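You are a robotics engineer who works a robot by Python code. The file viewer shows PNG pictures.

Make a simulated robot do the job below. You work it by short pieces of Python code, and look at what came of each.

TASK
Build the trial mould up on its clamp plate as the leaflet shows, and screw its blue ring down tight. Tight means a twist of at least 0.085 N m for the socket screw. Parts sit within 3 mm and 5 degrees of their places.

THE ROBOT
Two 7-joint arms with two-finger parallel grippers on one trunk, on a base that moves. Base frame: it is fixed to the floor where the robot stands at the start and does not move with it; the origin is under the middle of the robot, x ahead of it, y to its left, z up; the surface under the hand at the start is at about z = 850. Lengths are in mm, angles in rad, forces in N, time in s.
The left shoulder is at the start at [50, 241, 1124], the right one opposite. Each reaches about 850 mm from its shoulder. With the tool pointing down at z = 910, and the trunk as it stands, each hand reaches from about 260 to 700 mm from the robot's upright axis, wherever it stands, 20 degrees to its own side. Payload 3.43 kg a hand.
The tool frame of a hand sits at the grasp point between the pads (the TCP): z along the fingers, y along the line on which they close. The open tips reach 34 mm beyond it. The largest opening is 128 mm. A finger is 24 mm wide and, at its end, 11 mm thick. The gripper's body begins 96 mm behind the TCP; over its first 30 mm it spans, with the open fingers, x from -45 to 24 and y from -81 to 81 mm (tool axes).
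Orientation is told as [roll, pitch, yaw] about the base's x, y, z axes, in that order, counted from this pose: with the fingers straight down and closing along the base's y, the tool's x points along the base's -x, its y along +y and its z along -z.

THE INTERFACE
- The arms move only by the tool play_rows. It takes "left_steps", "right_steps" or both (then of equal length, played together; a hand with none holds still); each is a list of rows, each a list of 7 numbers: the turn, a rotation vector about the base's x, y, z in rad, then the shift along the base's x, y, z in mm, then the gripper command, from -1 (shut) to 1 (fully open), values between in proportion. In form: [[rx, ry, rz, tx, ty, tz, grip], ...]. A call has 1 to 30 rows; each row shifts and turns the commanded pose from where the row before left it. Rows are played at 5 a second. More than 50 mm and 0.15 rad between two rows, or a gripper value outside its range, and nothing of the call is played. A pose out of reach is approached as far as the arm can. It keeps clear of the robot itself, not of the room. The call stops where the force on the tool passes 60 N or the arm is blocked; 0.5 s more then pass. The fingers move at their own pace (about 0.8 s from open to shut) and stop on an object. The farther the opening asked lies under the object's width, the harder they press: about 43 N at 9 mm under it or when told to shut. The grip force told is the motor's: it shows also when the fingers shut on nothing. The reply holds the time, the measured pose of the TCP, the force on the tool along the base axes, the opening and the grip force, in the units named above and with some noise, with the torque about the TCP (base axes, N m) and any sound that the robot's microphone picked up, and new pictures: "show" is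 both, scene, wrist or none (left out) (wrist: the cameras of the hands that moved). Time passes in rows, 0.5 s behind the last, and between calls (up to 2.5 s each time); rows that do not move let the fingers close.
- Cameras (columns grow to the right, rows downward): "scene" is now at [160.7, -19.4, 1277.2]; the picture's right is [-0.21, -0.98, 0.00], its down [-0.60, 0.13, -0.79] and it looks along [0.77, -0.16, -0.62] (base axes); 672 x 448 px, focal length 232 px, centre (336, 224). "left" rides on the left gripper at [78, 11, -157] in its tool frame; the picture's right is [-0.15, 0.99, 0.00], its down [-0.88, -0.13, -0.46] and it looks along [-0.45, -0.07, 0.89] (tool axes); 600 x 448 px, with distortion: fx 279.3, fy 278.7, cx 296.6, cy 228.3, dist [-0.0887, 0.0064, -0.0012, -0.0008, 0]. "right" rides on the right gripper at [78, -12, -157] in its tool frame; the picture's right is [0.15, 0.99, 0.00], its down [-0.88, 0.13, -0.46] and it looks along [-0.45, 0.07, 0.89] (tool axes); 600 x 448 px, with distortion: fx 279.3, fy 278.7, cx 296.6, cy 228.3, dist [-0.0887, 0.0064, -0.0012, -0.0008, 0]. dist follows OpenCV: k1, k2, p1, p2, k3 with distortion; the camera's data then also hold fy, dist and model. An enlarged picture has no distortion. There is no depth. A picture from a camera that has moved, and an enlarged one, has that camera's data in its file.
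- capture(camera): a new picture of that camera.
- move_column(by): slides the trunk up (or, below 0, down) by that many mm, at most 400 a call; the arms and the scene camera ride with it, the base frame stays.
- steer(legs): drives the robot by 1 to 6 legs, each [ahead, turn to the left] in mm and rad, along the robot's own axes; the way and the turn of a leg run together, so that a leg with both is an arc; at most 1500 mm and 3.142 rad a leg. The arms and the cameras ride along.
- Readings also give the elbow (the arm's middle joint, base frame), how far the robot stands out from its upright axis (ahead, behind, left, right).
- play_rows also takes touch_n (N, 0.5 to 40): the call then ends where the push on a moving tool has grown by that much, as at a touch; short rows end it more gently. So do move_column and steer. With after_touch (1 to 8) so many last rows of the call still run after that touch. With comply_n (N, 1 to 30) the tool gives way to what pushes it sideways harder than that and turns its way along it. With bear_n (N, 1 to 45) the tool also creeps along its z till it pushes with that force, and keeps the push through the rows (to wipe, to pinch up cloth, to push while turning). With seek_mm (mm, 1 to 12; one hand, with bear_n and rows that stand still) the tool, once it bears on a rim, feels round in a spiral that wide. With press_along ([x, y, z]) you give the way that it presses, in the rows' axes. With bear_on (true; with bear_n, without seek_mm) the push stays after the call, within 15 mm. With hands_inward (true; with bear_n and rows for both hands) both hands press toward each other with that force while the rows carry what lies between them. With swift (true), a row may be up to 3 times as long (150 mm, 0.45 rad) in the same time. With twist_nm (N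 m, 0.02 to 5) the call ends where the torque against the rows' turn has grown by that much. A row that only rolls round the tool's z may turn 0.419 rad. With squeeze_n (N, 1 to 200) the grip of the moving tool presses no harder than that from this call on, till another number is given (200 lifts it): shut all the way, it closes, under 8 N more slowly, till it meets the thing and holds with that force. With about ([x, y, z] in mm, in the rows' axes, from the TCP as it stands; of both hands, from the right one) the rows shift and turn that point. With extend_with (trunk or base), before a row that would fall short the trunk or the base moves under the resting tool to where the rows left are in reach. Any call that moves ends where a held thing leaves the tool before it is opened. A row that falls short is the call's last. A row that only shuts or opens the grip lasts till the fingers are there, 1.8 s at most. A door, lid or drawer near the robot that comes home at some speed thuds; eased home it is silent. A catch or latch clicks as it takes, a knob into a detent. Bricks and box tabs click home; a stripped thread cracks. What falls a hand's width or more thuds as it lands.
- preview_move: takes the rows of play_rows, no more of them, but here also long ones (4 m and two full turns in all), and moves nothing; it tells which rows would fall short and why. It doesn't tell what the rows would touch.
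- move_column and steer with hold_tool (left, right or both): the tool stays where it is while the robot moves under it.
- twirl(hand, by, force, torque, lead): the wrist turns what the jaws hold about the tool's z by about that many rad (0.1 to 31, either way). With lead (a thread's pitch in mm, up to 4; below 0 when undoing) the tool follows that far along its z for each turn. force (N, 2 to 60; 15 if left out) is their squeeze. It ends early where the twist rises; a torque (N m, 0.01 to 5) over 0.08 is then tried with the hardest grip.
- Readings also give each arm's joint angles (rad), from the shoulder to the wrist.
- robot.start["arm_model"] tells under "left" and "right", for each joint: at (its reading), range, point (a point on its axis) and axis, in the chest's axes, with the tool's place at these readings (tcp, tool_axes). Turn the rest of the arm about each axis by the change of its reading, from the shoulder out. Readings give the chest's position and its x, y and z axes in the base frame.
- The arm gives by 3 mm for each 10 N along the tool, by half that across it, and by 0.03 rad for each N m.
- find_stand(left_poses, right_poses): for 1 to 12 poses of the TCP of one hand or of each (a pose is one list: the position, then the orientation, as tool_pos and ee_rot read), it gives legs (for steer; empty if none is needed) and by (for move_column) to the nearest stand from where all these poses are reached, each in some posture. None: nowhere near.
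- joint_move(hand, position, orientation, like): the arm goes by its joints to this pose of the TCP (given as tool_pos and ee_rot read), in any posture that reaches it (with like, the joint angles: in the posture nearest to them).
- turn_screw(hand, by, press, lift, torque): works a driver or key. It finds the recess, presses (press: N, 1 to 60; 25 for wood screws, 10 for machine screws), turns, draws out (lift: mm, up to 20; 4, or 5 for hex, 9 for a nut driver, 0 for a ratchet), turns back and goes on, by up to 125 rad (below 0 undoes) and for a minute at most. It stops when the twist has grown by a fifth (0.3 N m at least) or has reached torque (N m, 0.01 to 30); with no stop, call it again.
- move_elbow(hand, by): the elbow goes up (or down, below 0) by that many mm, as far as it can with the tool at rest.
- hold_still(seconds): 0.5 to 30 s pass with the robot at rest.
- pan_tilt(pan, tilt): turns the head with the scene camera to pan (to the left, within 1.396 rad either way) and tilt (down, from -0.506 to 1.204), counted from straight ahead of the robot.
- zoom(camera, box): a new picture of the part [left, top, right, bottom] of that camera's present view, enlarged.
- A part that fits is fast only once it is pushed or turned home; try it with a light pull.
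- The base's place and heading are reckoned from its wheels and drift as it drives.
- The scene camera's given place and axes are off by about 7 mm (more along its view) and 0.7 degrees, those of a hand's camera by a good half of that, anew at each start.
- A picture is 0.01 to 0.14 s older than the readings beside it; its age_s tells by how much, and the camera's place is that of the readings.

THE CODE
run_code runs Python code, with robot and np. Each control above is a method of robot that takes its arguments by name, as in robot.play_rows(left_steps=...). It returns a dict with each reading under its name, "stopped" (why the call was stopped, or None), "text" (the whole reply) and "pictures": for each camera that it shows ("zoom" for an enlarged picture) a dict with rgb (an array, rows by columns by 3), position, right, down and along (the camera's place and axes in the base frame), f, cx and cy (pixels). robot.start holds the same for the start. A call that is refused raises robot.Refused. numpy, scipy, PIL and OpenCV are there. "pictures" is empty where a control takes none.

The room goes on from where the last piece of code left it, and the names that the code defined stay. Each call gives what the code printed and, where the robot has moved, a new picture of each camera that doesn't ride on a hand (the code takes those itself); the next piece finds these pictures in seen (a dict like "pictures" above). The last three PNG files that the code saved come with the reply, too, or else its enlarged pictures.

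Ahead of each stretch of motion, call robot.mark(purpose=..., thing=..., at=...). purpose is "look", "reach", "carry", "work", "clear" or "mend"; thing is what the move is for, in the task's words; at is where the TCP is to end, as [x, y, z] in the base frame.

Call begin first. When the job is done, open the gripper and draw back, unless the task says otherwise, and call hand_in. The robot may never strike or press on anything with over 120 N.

Request:
begin()

```text
The code runs in /workdir/runs/start0.
t: 0.0
left_tool_pos: [303.4, 29.3, 1166.9]
left_ee_rot: [-0.002, -0.001, 0.002]
left_wrist_force: [0.3, -0.3, 0.9]
left_ft_torque: [0.01, 0.0, 0.01]
left_grip_width: 127.9
left_finger_force: 0.1
left_joint angles: [2.128, 0.279, -1.248, 1.705, -0.937, 1.913, -1.511]
left_elbow: [304.2, 309.0, 1292.2]
right_tool_pos: [339.3, -279.8, 999.4]
right_ee_rot: [0.0, 0.001, 0.001]
right_wrist_force: [-0.5, 1.2, -1.1]
right_ft_torque: [0.02, 0.0, 0.0]
right_grip_width: 128.1
right_finger_force: 0.1
right_joint angles: [-0.272, 2.272, 0.436, 2.199, 2.178, -1.255, 0.782]
right_elbow: [121.5, -473.4, 1320.1]
trunk travel left (down, up): [-296.0, 106.0]
robot x, y, heading: [1.0, 3.1, -0.003]
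stands out: [388.0, 280.0, 369.0, 546.0]
chest position: [0.1, 0.4, 1124.1]
chest axes: [[1.0, 0.0, 0.0], [0.0, 1.0, 0.0], [0.0, 0.0, 1.0]]
head pan, tilt: [-0.211, 0.663]
at 0 s; pictures: scene
```

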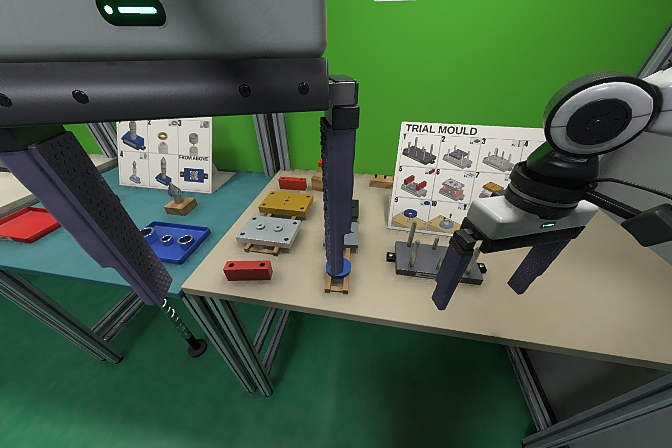

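```python
from PIL import Image
import json
def sv(p,name):
    Image.fromarray(np.asarray(p['rgb']).astype(np.uint8)).save(name)
print(robot.start.keys())
print(robot.start['arm_model'])
r=robot.zoom(camera='scene',box=[380,115,560,235]); sv(r['pictures']['zoom'],'a.png')
print(r['text'], r['pictures']['zoom']['rgb'].shape)
r=robot.capture(camera='left'); sv(r['pictures']['left'],'b.png')
r=robot.capture(camera='right'); sv(r['pictures']['right'],'c.png')
print({k:v for k,v in r['pictures']['right'].items() if k!='rgb'})
```

```text
dict_keys(['stopped', 'text', 't', 'left_tool_pos', 'left_ee_rot', 'left_wrist_force', 'left_ft_torque', 'left_grip_width', 'left_finger_force', 'left_joint angles', 'left_elbow', 'right_tool_pos', 'right_ee_rot', 'right_wrist_force', 'right_ft_torque', 'right_grip_width', 'right_finger_force', 'right_joint angles', 'right_elbow', 'trunk travel left (down, up)', 'robot x, y, heading', 'stands out', 'chest position', 'chest axes', 'head pan, tilt', 'pictures', 'arm_model'])
{'left': {'at': [2.12773, 0.27978, -1.24791, 1.70501, -0.93724, 1.91218, -1.51076], 'range': [[-1.15192, 2.96706], [-0.40143, 2.56563], [-2.56563, 2.56563], [0.03491, 2.51327], [-2.86234, 2.86234], [-2.00713, 2.00713], [-3.00197, 3.00197]], 'point': [[50.0, 176.8, 0.0], [50.0, 241.2, 0.0], [125.9, 266.8, 47.2], [304.0, 308.5, 165.6], [315.0, 221.3, 209.1], [303.8, 29.5, 277.6], [303.8, 29.4, 222.6]], 'axis': [[0.0, -1.0, 0.0], [-0.5286, 0.0, 0.8489], [-0.8158, -0.2762, -0.508], [0.5757, -0.305, -0.7587], [0.0551, 0.9402, -0.3361], [0.9983, -0.0583, 0.0006], [-0.0005, 0.0014, 1.0]], 'slides': [False, False, False, False, False, False, False], 'tcp': [303.9, 29.2, 41.6], 'tool_axes': [[-1.0, -0.0018, -0.0005], [-0.0018, 1.0, -0.0014], [0.0005, -0.0014, -1.0]]}, 'right': {'at':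 [-0.27175, 2.27294, 0.43616, 2.19894, 2.17887, -1.25437, 0.78121], 'range': [[-1.15192, 2.96706], [-0.40143, 2.56563], [-2.56563, 2.56563], [0.03491, 2.51327], [-2.86234, 2.86234], [-2.00713, 2.00713], [-3.00197, 3.00197]], 'point': [[50.0, -176.7, 0.0], [50.0, -241.1, 0.0], [66.1, -312.1, 57.9], [122.9, -472.3, 194.2], [201.8, -417.2, 175.2], [339.4, -280.7, 111.7], [339.4, -280.7, 56.7]], 'axis': [[0.0, -1.0, 0.0], [-0.9633, 0.0, 0.2684], [0.1734, -0.7634, 0.6222], [-0.2212, 0.5855, 0.7799], [0.6746, 0.6694, -0.3112], [0.7044, -0.7098, 0.0], [0.0001, 0.0, -1.0]], 'slides': [False, False, False, False, False, False, False], 'tcp': [339.4, -280.7, -124.3], 'tool_axes': [[-1.0, -0.0003, -0.0001], [-0.0003, 1.0, 0.0], [0.0001, 0.0, -1.0]]}}
3.73 times; it has an f, cx and cy of its own (448, 672, 3)
{'position': array([ 262.7, -292.6, 1155. ]), 'right': array([-1.464e-01,  9.892e-01,  2.000e-04]), 'down': array([0.8804, 0.1302, 0.4562]), 'along': array([ 0.4512,  0.067 , -0.8899]), 'f': 279.3, 'cx': 296.6, 'cy': 228.3, 'fy': 278.7, 'dist': array([-0.0887,  0.0064, -0.0012, -0.0008,  0.    ]), 'model': 'radial', 'age_s': 0.021}
at 0 s; pictures: a.png, b.png, c.png
```

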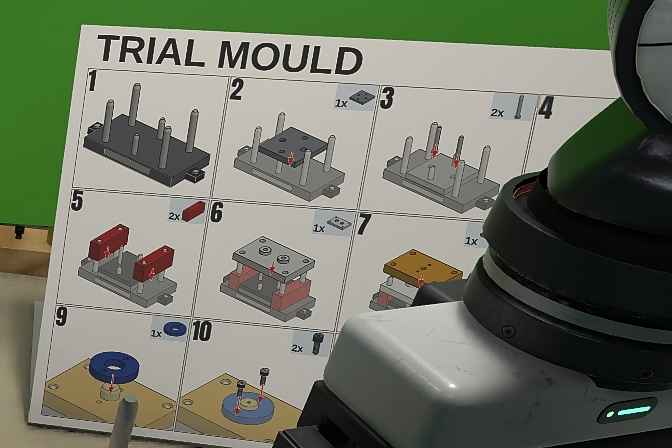

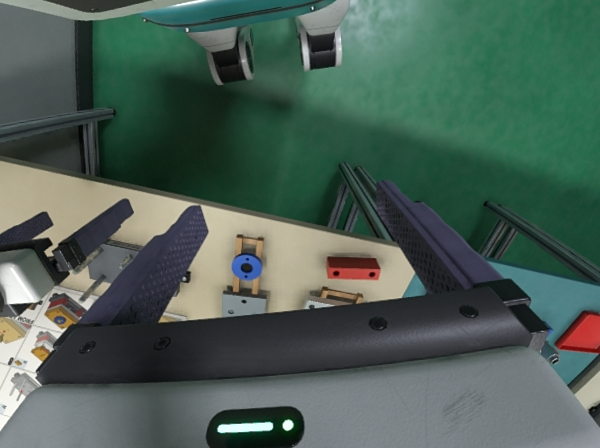

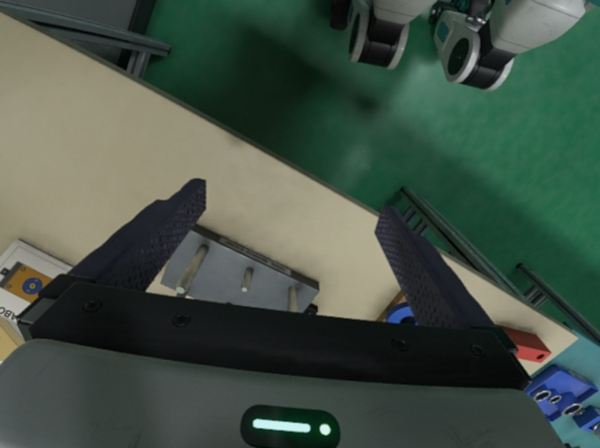

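```python
def zm(cam,box,name):
    r=robot.zoom(camera=cam,box=box); p=r['pictures']['zoom']; sv(p,name); return p
zm('scene',[395,128,479,184],'a.png')
zm('scene',[385,172,475,232],'b.png')
zm('scene',[210,150,420,290],'c.png')
print({k:v for k,v in robot.start['pictures']['scene'].items() if k!='rgb'})
```

```text
{'position': array([ 160.7,  -19.4, 1277.2]), 'right': array([-0.209 , -0.9779,  0.    ]), 'down': array([-0.602 ,  0.1287, -0.788 ]), 'along': array([ 0.7706, -0.1647, -0.6156]), 'f': 231.8, 'cx': 336.0, 'cy': 224.0, 'age_s': 0.021}
at 0 s; pictures: a.png, b.png, c.png
```

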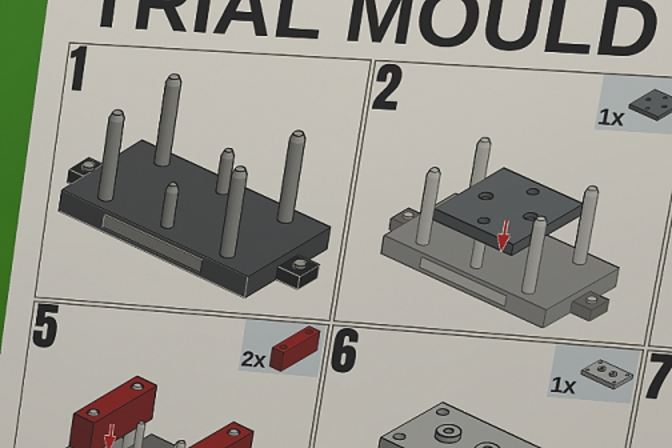

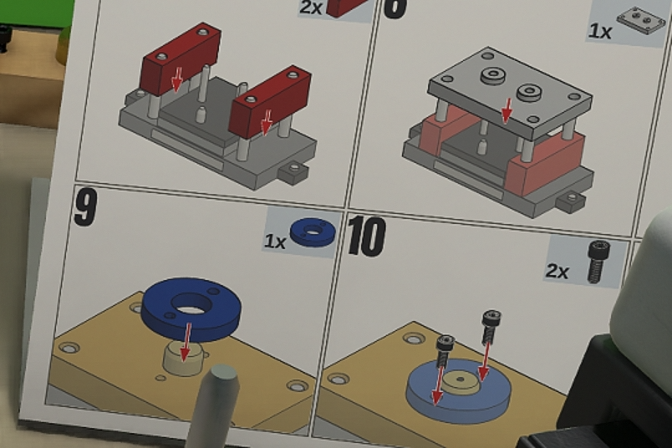

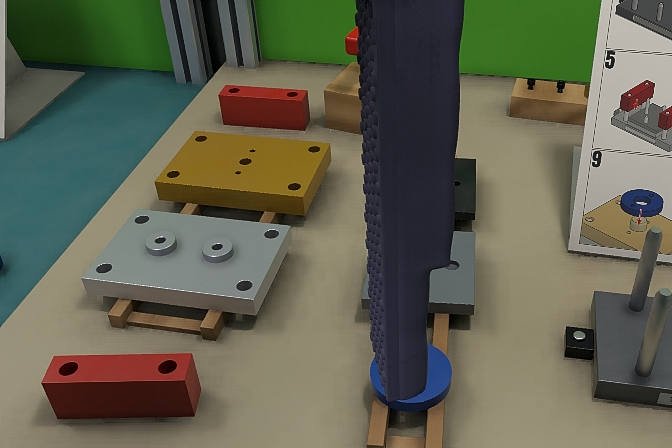

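```python
import cv2
np.set_printoptions(precision=3,suppress=True)
def ray(p,u,v):
    if 'dist' in p and p.get('dist') is not None:
        K=np.array([[p['f'],0,p['cx']],[0,p.get('fy',p['f']),p['cy']],[0,0,1]])
        x,y=cv2.undistortPointsIter(np.array([[[u,v]]],float),K,np.array(p['dist'],float),None,None,(3,50,1e-9))[0,0]
    else:
        x=(u-p['cx'])/p['f']; y=(v-p['cy'])/p.get('fy',p['f'])
    d=np.array(p['along'])+x*np.array(p['right'])+y*np.array(p['down'])
    return np.array(p['position'],float),d/np.linalg.norm(d)
def bp(p,u,v,z):
    o,d=ray(p,u,v); return o+d*(z-o[2])/d[2]
def proj(p,P):
    P=np.atleast_2d(P)-np.array(p['position'])
    c=np.stack([P@np.array(p['right']),P@np.array(p['down']),P@np.array(p['along'])],1)
    x=c[:,0]/c[:,2]; y=c[:,1]/c[:,2]
    if p.get('dist') is not None:
        k1,k2,p1,p2,k3=p['dist']; r2=x*x+y*y; s=1+k1*r2+k2*r2*r2
        x,y=x*s+2*p1*x*y+p2*(r2+2*x*x), y*s+p1*(r2+2*y*y)+2*p2*x*y
    return np.stack([p['cx']+p['f']*x,p['cy']+p.get('fy',p['f'])*y],1)
S0=robot.start['pictures']['scene']
for n,(u,v,z) in dict(e1=(183,291,850),e2=(672,366,850),e3=(277,171,850),e4=(400,175,850),red1=(247,265,875),red2=(292,178,875),core=(268,229,880),cav=(285,200,880),ring=(338,267,870),pl1=(341,232,870),pl2=(343,207,870),
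   cl1=(396,268,865),cl2=(395,241,865),cl3=(483,278,865),leafL=(388,229,850),screws=(381,178,870),key=(322,175,870)).items():
    print(n,bp(S0,u,v,z))
zm('scene',[350,160,410,200],'a.png')
zm('scene',[380,210,500,290],'b.png')
zm('right',[0,215,150,360],'c.png')
```

```text
e1 [532.779 242.971 850.   ]
e2 [ 199.154 -604.136  850.   ]
e3 [1103.975   34.343  850.   ]
e4 [ 960.015 -458.853  850.   ]
red1 [557.246 105.009 875.   ]
red2 [974.988 -23.443 875.   ]
core [674.893  59.054 880.   ]
cav [814.438   8.217 880.   ]
ring [511.958 -99.187 870.   ]
pl1 [ 632.844 -134.283  870.   ]
pl2 [ 750.86  -168.079  870.   ]
cl1 [ 485.121 -231.321  865.   ]
cl2 [ 572.815 -266.8    865.   ]
cl3 [ 417.466 -408.75   865.   ]
leafL [ 640.663 -276.894  850.   ]
screws [ 913.955 -356.424  870.   ]
key [ 986.371 -139.87   870.   ]
at 0 s; pictures: a.png, b.png, c.png
```

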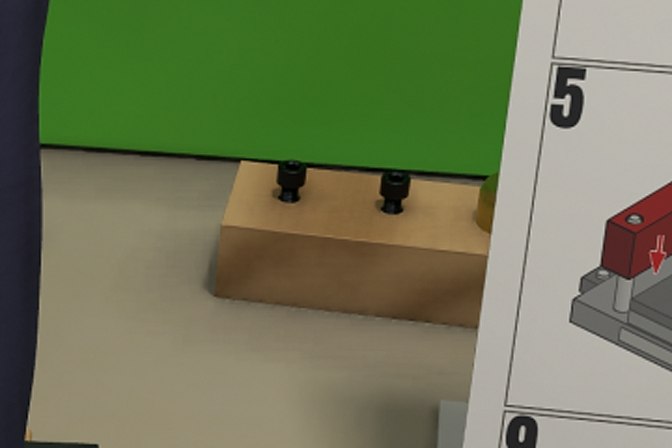

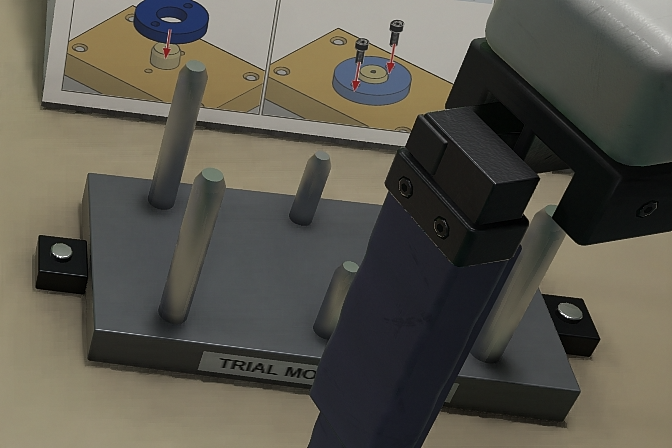

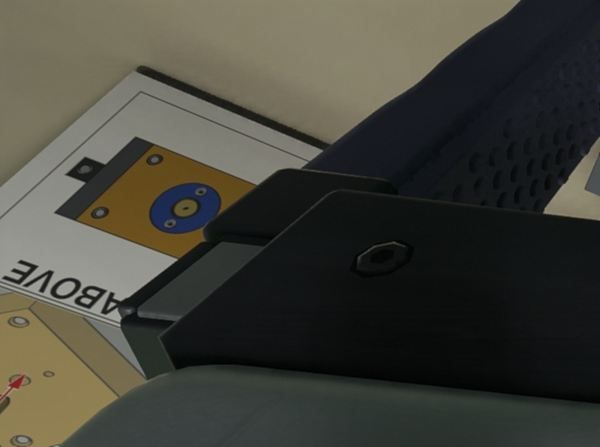

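```python
from scipy.spatial.transform import Rotation as Rot
R0=np.array([[-1,0,0],[0,1,0],[0,0,-1.]])
ST={'r':robot.start}
def upd(r):
    if 'left_tool_pos' in r: ST['r']=r
    return r
def pos(h): return np.array(ST['r'][h+'_tool_pos'],float)
def rpy(h): return np.array(ST['r'][h+'_ee_rot'],float)
def Rof(e): return Rot.from_euler('xyz',e).as_matrix()@R0
def brief(r,h='left'):
    print('t',r['t'],'stop',r['stopped'],'pos',r[h+'_tool_pos'],'rot',r[h+'_ee_rot'],'F',r[h+'_wrist_force'],'T',r[h+'_ft_torque'],'w',r[h+'_grip_width'],'gf',r[h+'_finger_force'],'q',r[h+'_joint angles'],'elb',r[h+'_elbow'])
L0=robot.capture(camera='left')['pictures']['left']
RR0=robot.capture(camera='right')['pictures']['right']
rows=[[0,0,0,0,270/7,-20/7,1]]*7
print(robot.preview_move(left_steps=rows)['text'])
robot.mark(purpose='look',thing='mould parts and leaflet',at=[303,299,1147])
r=upd(robot.play_rows(left_steps=rows,show='wrist')); print(r['text'])
L1=r['pictures']['left']; sv(L1,'a.png')
```

```text
every row is in reach
t: 1.9
left_tool_pos: [303.2, 300.9, 1144.5]
left_ee_rot: [-0.006, 0.0, 0.002]
left_wrist_force: [-0.2, 0.1, -0.7]
left_ft_torque: [0.01, -0.01, 0.0]
left_grip_width: 127.9
left_finger_force: 0.1
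left_joint angles: [2.491, 1.136, -1.723, 1.991, -0.899, 2.011, -2.157]
left_elbow: [142.5, 514.6, 1241.6]
right_tool_pos: [339.4, -279.9, 999.4]
right_ee_rot: [0.0, 0.001, 0.001]
right_wrist_force: [0.5, -0.3, -0.6]
right_ft_torque: [-0.01, 0.04, 0.01]
right_grip_width: 128.1
right_finger_force: 0.1
right_joint angles: [-0.271, 2.272, 0.436, 2.197, 2.182, -1.257, 0.78]
right_elbow: [123.3, -472.5, 1317.8]
left joints allow a turn about the tool's z of: [0.698, -5.236]
trunk travel left (down, up): [-296.0, 106.0]
robot x, y, heading: [1.0, 3.1, -0.003]
stands out: [388.0, 280.0, 579.0, 547.0]
chest position: [1.0, -1.7, 1123.7]
chest axes: [[1.0, -0.0001, -0.0001], [0.0001, 1.0, 0.0002], [0.0001, -0.0002, 1.0]]
head pan, tilt: [-0.211, 0.663]
at 2 s; pictures: scene, a.png
```

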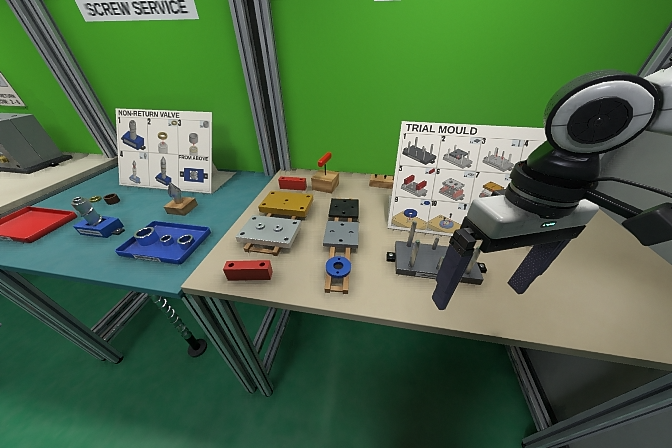

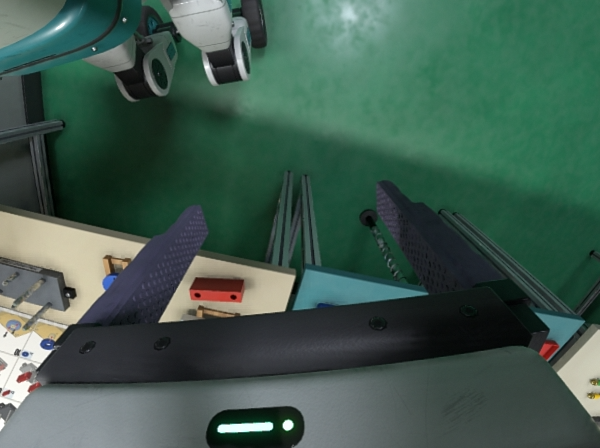

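```python
def tri(obs):
    A=np.zeros((3,3)); b=np.zeros(3); rs=[]
    for p,u,v in obs:
        o,d=ray(p,u,v); M=np.eye(3)-np.outer(d,d); A+=M; b+=M@o; rs.append((o,M))
    X=np.linalg.solve(A,b)
    return X,[round(float(np.linalg.norm(M@(X-o))),2) for o,M in rs]
S1=seen['scene']
print('knee L',tri([(L0,320,68),(L1,230,84),(RR0,480,88)]))
print('knee R',tri([(L0,232,83),(L1,140,100),(RR0,378,68)]))
print('chest screw',tri([(L0,284,9),(L1,94,48)]))
zm('scene',[300,145,402,213],'a.png')
zm('scene',[290,190,395,260],'b.png')
zm('left',[0,0,300,224],'c.png')
```

```text
knee L (array([185.463, 122.542, 465.387]), [11.98, 7.66, 5.1])
knee R (array([ 186.959, -127.59 ,  483.176]), [5.38, 4.3, 7.37])
chest screw (array([122.909,  38.771, 870.569]), [1.19, 1.19])
at 2 s; pictures: a.png, b.png, c.png
```

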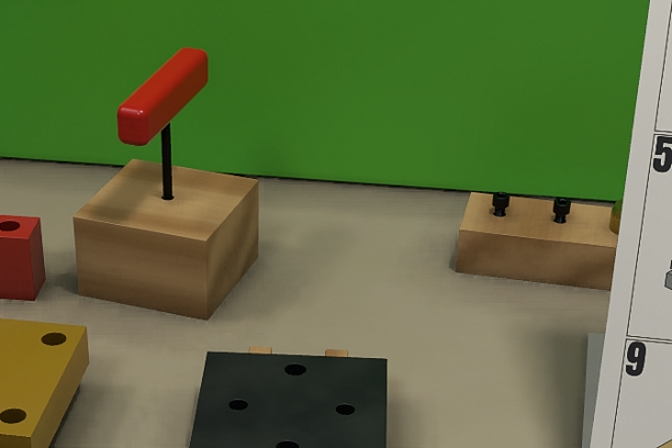

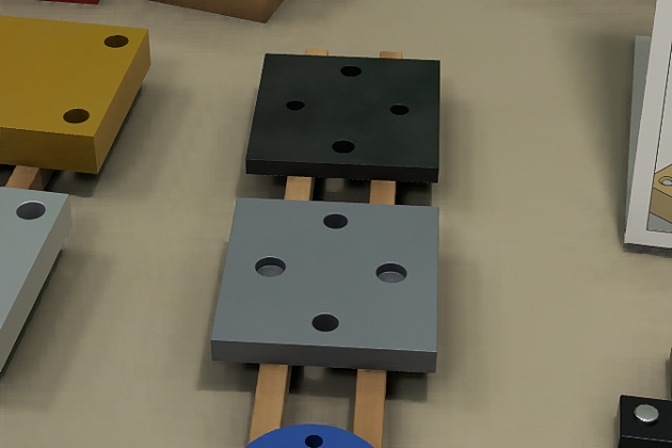

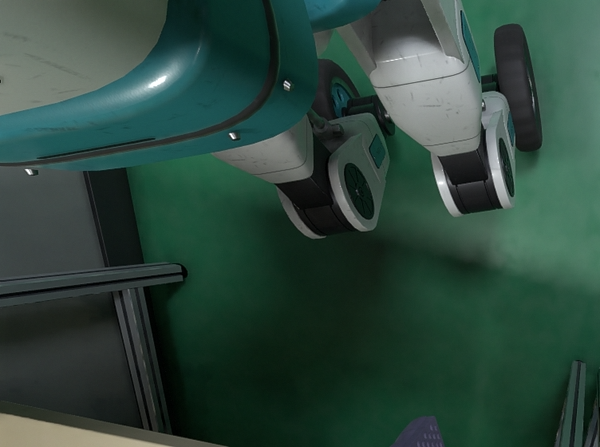

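```python
Za=zm('scene',[300,145,402,213],'a.png')
Zb=zm('scene',[170,230,320,330],'b.png')
Zc=zm('scene',[540,300,672,388],'c.png')
th=-0.375
def uv(P,th=th): return np.array([P[0]*np.cos(th)+P[1]*np.sin(th),-P[0]*np.sin(th)+P[1]*np.cos(th),P[2]])
for n,(u,v,z) in dict(kb1=(78,292,850),kb2=(208,320,850),kb3=(258,256,850),sb1=(456,272,850),sb2=(612,288,850),red2=(36,300,850),back1=(20,160,850),back2=(600,200,850),lf=(588,336,850)).items():
    print(n,uv(bp(Za,u,v,z)))
```

```text
kb1 [885.887 252.235 850.   ]
kb2 [867.633 174.825 850.   ]
kb3 [944.013 159.078 850.   ]
sb1 [943.64   44.278 850.   ]
sb2 [939.417 -43.355 850.   ]
red2 [873.372 273.099 850.   ]
back1 [1047.379  331.576  850.   ]
back2 [1050.223  -39.001  850.   ]
lf [884.447 -29.247 850.   ]
at 2 s; pictures: a.png, b.png, c.png
```

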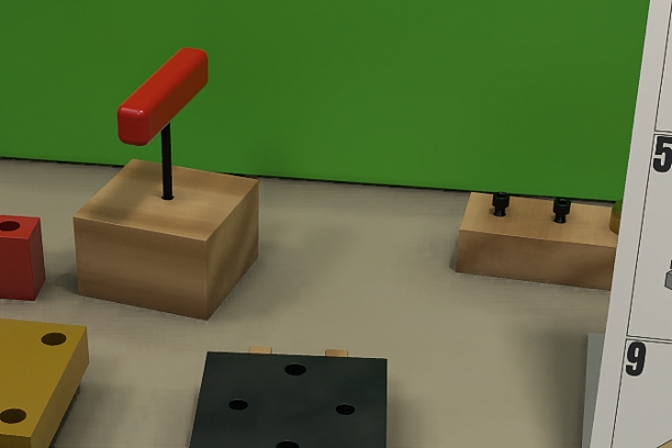

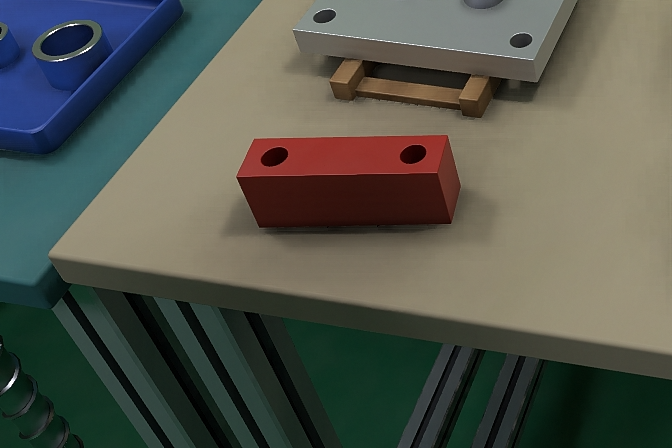

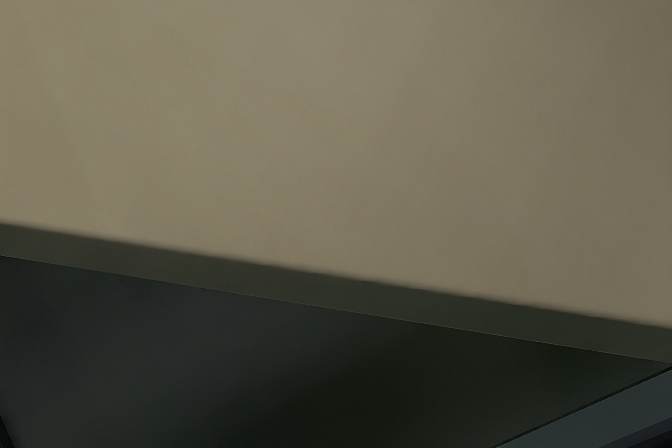

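```python
def xy(u,v,z,th=th): return np.array([u*np.cos(th)-v*np.sin(th),u*np.sin(th)+v*np.cos(th),z])
for z in (980,1000,1020,1040,1060,1080): print(z,uv(bp(S1,401,122,z)))
print('bottom',uv(bp(S1,388,229,850)),uv(bp(S1,452,235.5,850)))
print('edge',uv(bp(Zb,50,257,850)),uv(bp(Zb,670,352,850)),uv(bp(Zc,2,223,850)),uv(bp(Zc,670,326,850)))
print('red1 holeL',tri([(L0,372,274),(L1,233,296),(Zb,274,157)]))
print('red1 holeR',tri([(L0,336,273),(L1,197,294),(Zb,413,154)]))
def P(u,v,z,yaw=0): return list(xy(u,v,z))+[0,0,th+yaw]
for name,ps in dict(scr=[P(960,25,915)],far=[P(960,25,915),P(960,-115,940),P(915,205,980)],all=[P(960,25,915),P(960,-115,940),P(915,205,980),P(885,320,900),P(480,300,900),P(585,-130,900),P(585,-130,1060)]).items():
    for h in ('left','right'):
        try:
            r=robot.find_stand(**{h+'_poses':ps}); print(name,h,r['text'])
        except Exception as e: print(name,h,e)
```

```text
980 [1357.847  -73.035  980.   ]
1000 [1276.812  -65.361 1000.   ]
1020 [1195.776  -57.687 1020.   ]
1040 [1114.74   -50.013 1040.   ]
1060 [1033.704  -42.339 1060.   ]
1080 [ 952.669  -34.665 1080.   ]
bottom [696.573 -22.899 850.   ] [ 696.658 -199.899  850.   ]
edge [414.383 430.962 850.   ] [413.706 117.356 850.   ] [ 410.13  -289.696  850.   ] [ 409.637 -490.337  850.   ]
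red1 holeL (array([563.344, 137.483, 884.3  ]), [3.71, 2.78, 6.15])
red1 holeR (array([549.843,  68.543, 884.738]), [3.72, 2.43, 5.84])
scr left legs: [[0.0, -0.785], [212.1, 0.0], [0.0, -0.785]]
by: 0.0
scr right legs: [[0.0, -0.321], [237.2, 0.0], [0.0, 1.368]]
by: -100.0
far left legs: [[0.0, -0.785], [212.1, 0.0], [0.0, -0.785]]
by: 0.0
far right legs: [[0.0, -0.321], [237.2, 0.0], [0.0, 1.368]]
by: -100.0
all left legs: [[0.0, -0.464], [167.7, 0.0], [0.0, -1.107]]
by: 0.0
all right legs: [[225.0, 0.0], [0.0, 1.047]]
by: -100.0
at 2 s; pictures: scene
```

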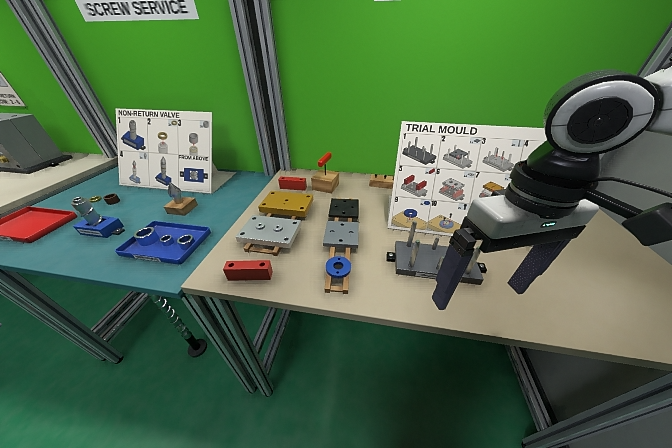

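```python
robot.mark(purpose='reach',thing='stand at the mould table',at=list(xy(303,300,1145)))
r=upd(robot.steer(legs=[[0,-0.375]])); print(r['text'])
S2=r['pictures']['scene']
print({k:v for k,v in S2.items() if k!='rgb'})
```

```text
t: 3.8
left_tool_pos: [393.2, 165.8, 1144.3]
left_ee_rot: [-0.004, -0.001, -0.38]
left_wrist_force: [-0.4, -0.4, 0.1]
left_ft_torque: [0.01, -0.01, 0.02]
left_grip_width: 127.9
left_finger_force: 0.0
left_joint angles: [2.491, 1.133, -1.724, 1.991, -0.901, 2.011, -2.155]
left_elbow: [325.8, 423.7, 1240.1]
right_tool_pos: [210.9, -387.4, 1000.0]
right_ee_rot: [0.0, 0.001, -0.381]
right_wrist_force: [0.4, 0.2, -0.7]
right_ft_torque: [-0.01, -0.02, -0.01]
right_grip_width: 128.1
right_finger_force: 0.0
right_joint angles: [-0.271, 2.272, 0.436, 2.197, 2.182, -1.257, 0.78]
right_elbow: [-63.2, -483.3, 1316.3]
trunk travel left (down, up): [-295.0, 106.0]
robot x, y, heading: [2.5, 0.8, -0.38]
stands out: [388.0, 280.0, 578.0, 547.0]
chest position: [0.9, -1.7, 1123.8]
chest axes: [[0.9281, -0.3722, 0.0], [0.3722, 0.9281, 0.0002], [0.0, -0.0002, 1.0]]
head pan, tilt: [-0.211, 0.663]
{'position': array([ 141.9,  -78. , 1276.4]), 'right': array([-0.558, -0.83 , -0.   ]), 'down': array([-0.511,  0.344, -0.788]), 'along': array([ 0.654, -0.44 , -0.616]), 'f': 231.8, 'cx': 336.0, 'cy': 224.0, 'age_s': 0.041}
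at 4 s; pictures: scene
```

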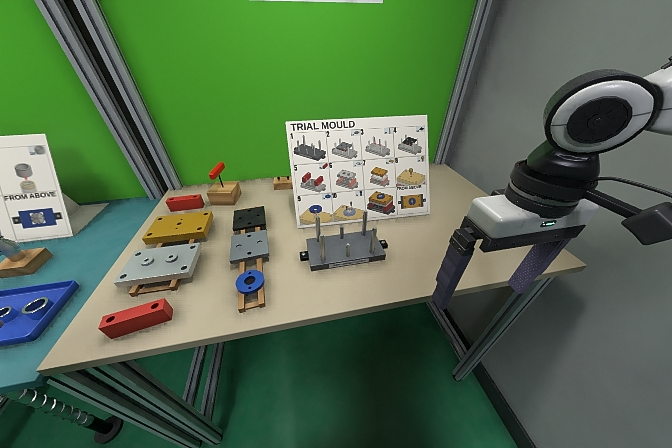

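```python
def zbig(cam,box,name,s=1.6):
    r=robot.zoom(camera=cam,box=box); p=r['pictures']['zoom']
    im=Image.fromarray(p['rgb']); im.resize((int(im.width*s),int(im.height*s)),Image.LANCZOS).save(name); return p
zbig('scene',[275,112,445,230],'a.png')
zbig('scene',[358,122,436,190],'b.png',2)
zbig('scene',[358,160,436,222],'c.png',2)
```

```text
at 4 s; pictures: a.png, b.png, c.png
```

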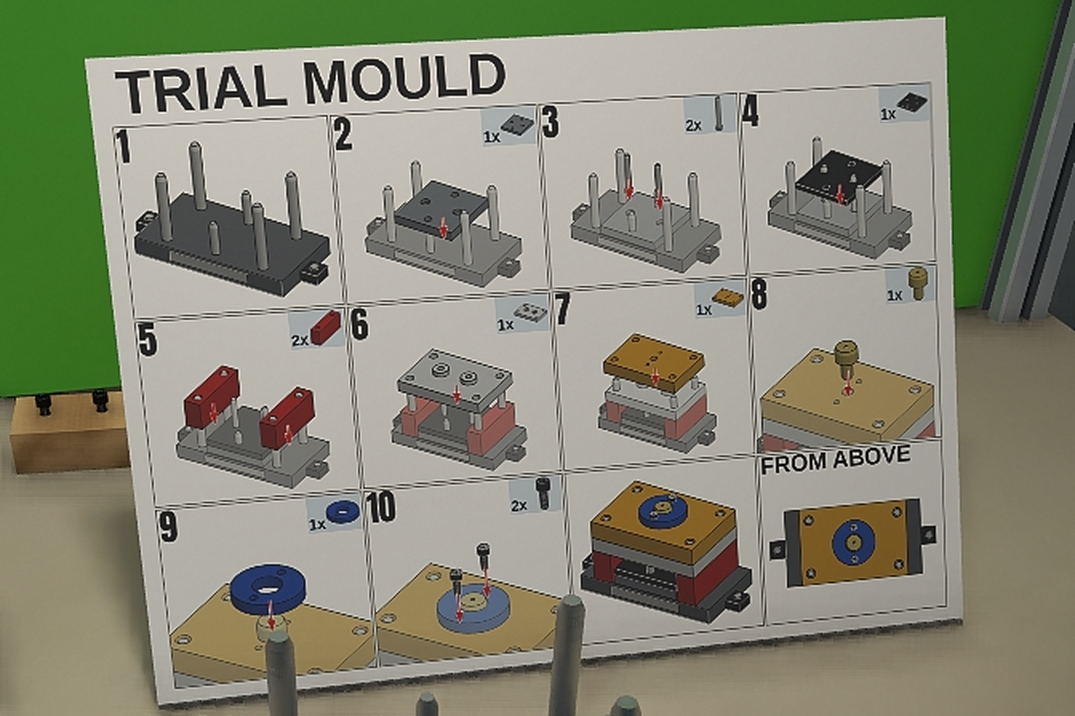

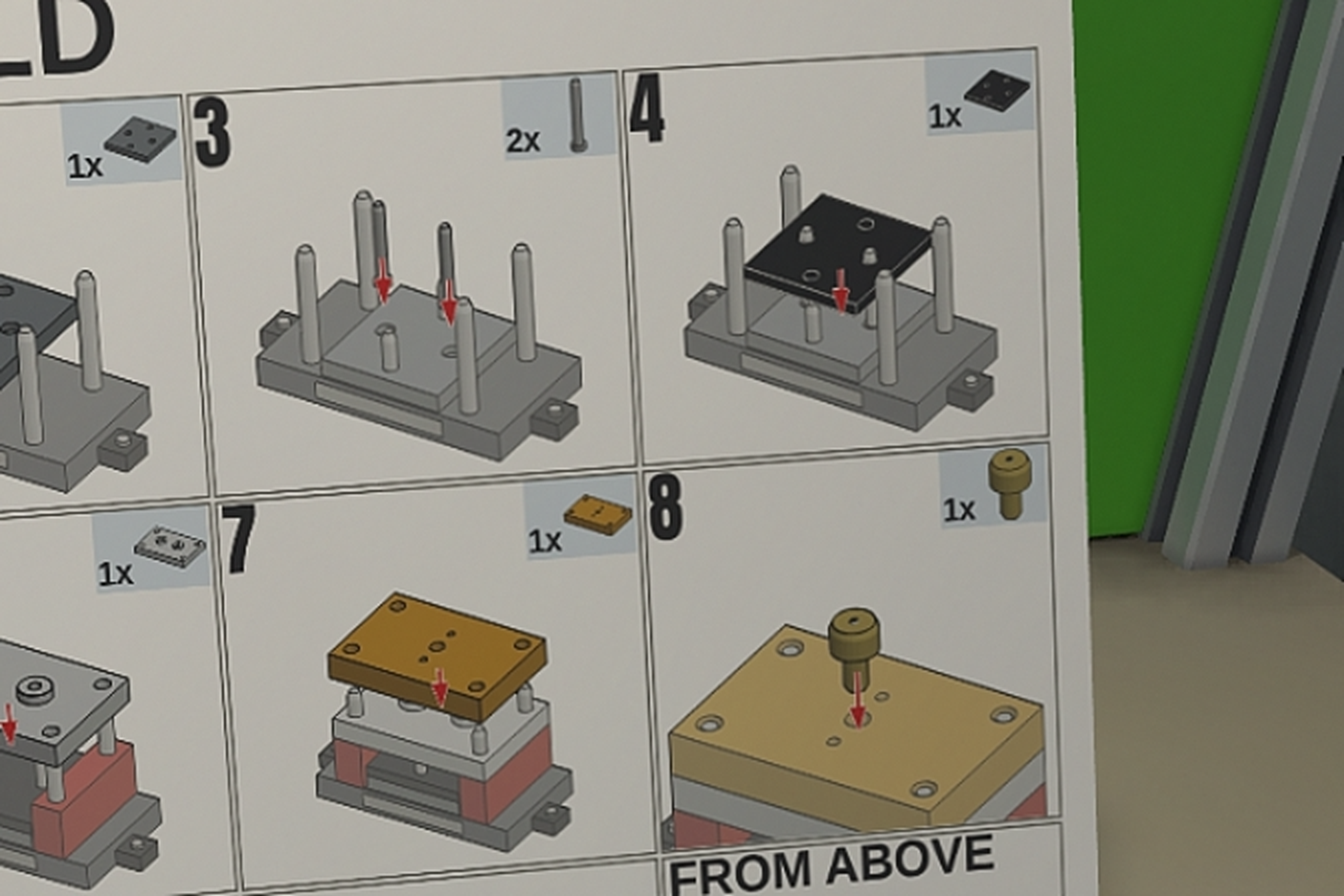

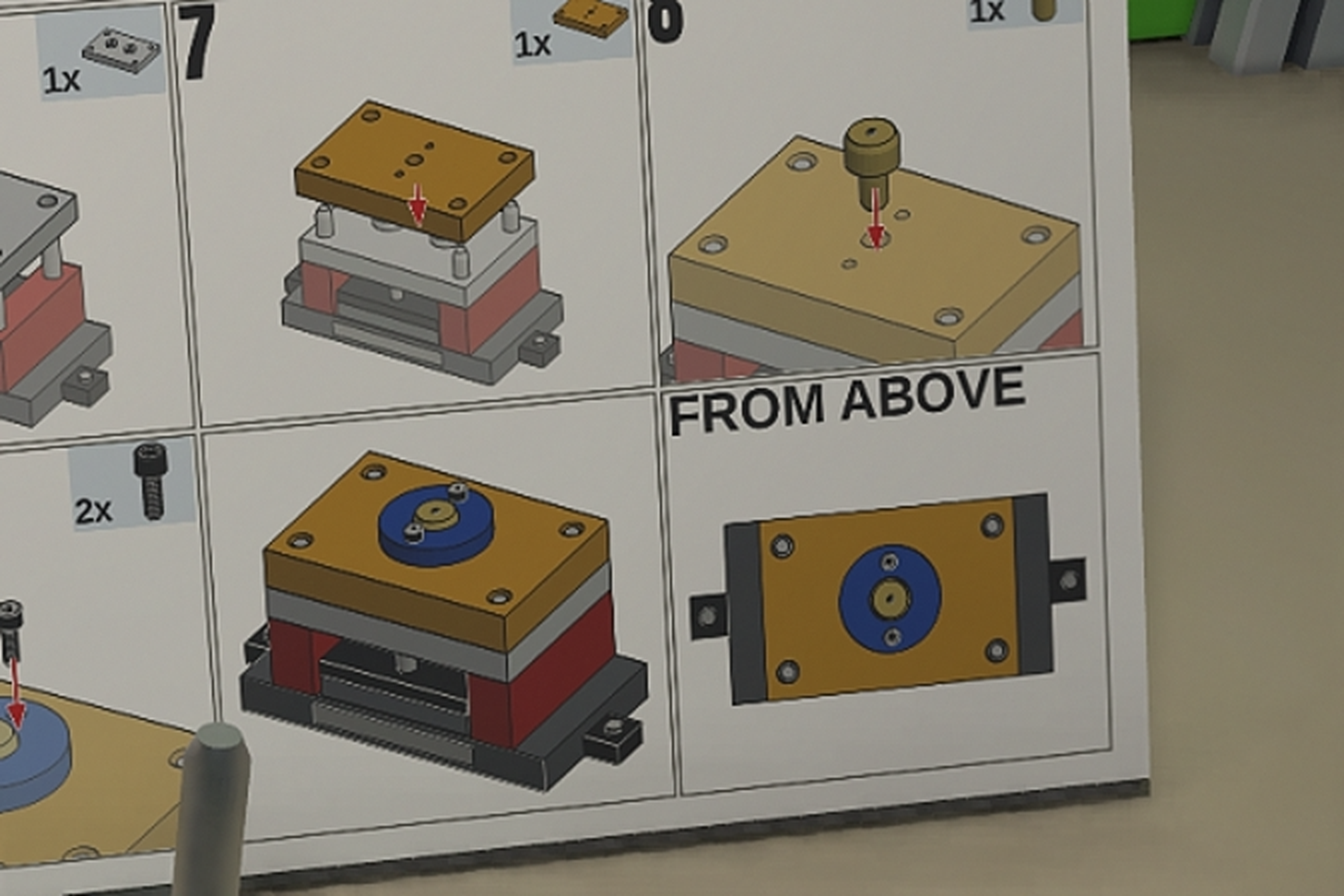

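```python
Zl=zm('scene',[275,112,445,230],'a.png')
th=-0.378
BL=bp(Zl,160/1.6,705/1.6,852); BR=bp(Zl,963/1.6,619/1.6,852)
print(uv(BL,th),uv(BR,th),np.linalg.norm(BL-BR))
e=(BR-BL)/np.linalg.norm(BR-BL)
o,d1=ray(Zl,86/1.6,58/1.6); o,d2=ray(Zl,945/1.6,16/1.6)
s=np.linalg.lstsq(np.stack([-d1,d2],1),BR-BL,rcond=None)[0]
print(uv(o+s[0]*d1,th),uv(o+s[1]*d2,th))
print('TR by perpendicular',uv(o+d2*((BR-o)@e)/(d2@e),th))
print('table right',uv(bp(S2,586,265,850),th),uv(bp(S2,445,166,850),th),'wall',uv(bp(S2,480,385,0),th),uv(bp(S2,520,446,0),th))
zbig('scene',[290,200,400,280],'a.png',2)
zbig('scene',[100,195,290,345],'b.png',2)
zbig('scene',[155,150,305,235],'c.png',2)
```

```text
[696.318 -22.804 852.   ] [ 678.99  -435.697  852.   ] 413.2566907527276
[ 844.242  -28.156 1107.532] [ 827.241 -441.058 1108.859]
TR by perpendicular [ 828.702 -441.98  1108.492]
table right [ 406.056 -696.478  850.   ] [ 996.685 -691.833  850.   ] wall [ 402.41  -770.123    0.   ] [ 184.254 -781.626    0.   ]
at 4 s; pictures: a.png, b.png, c.png
```

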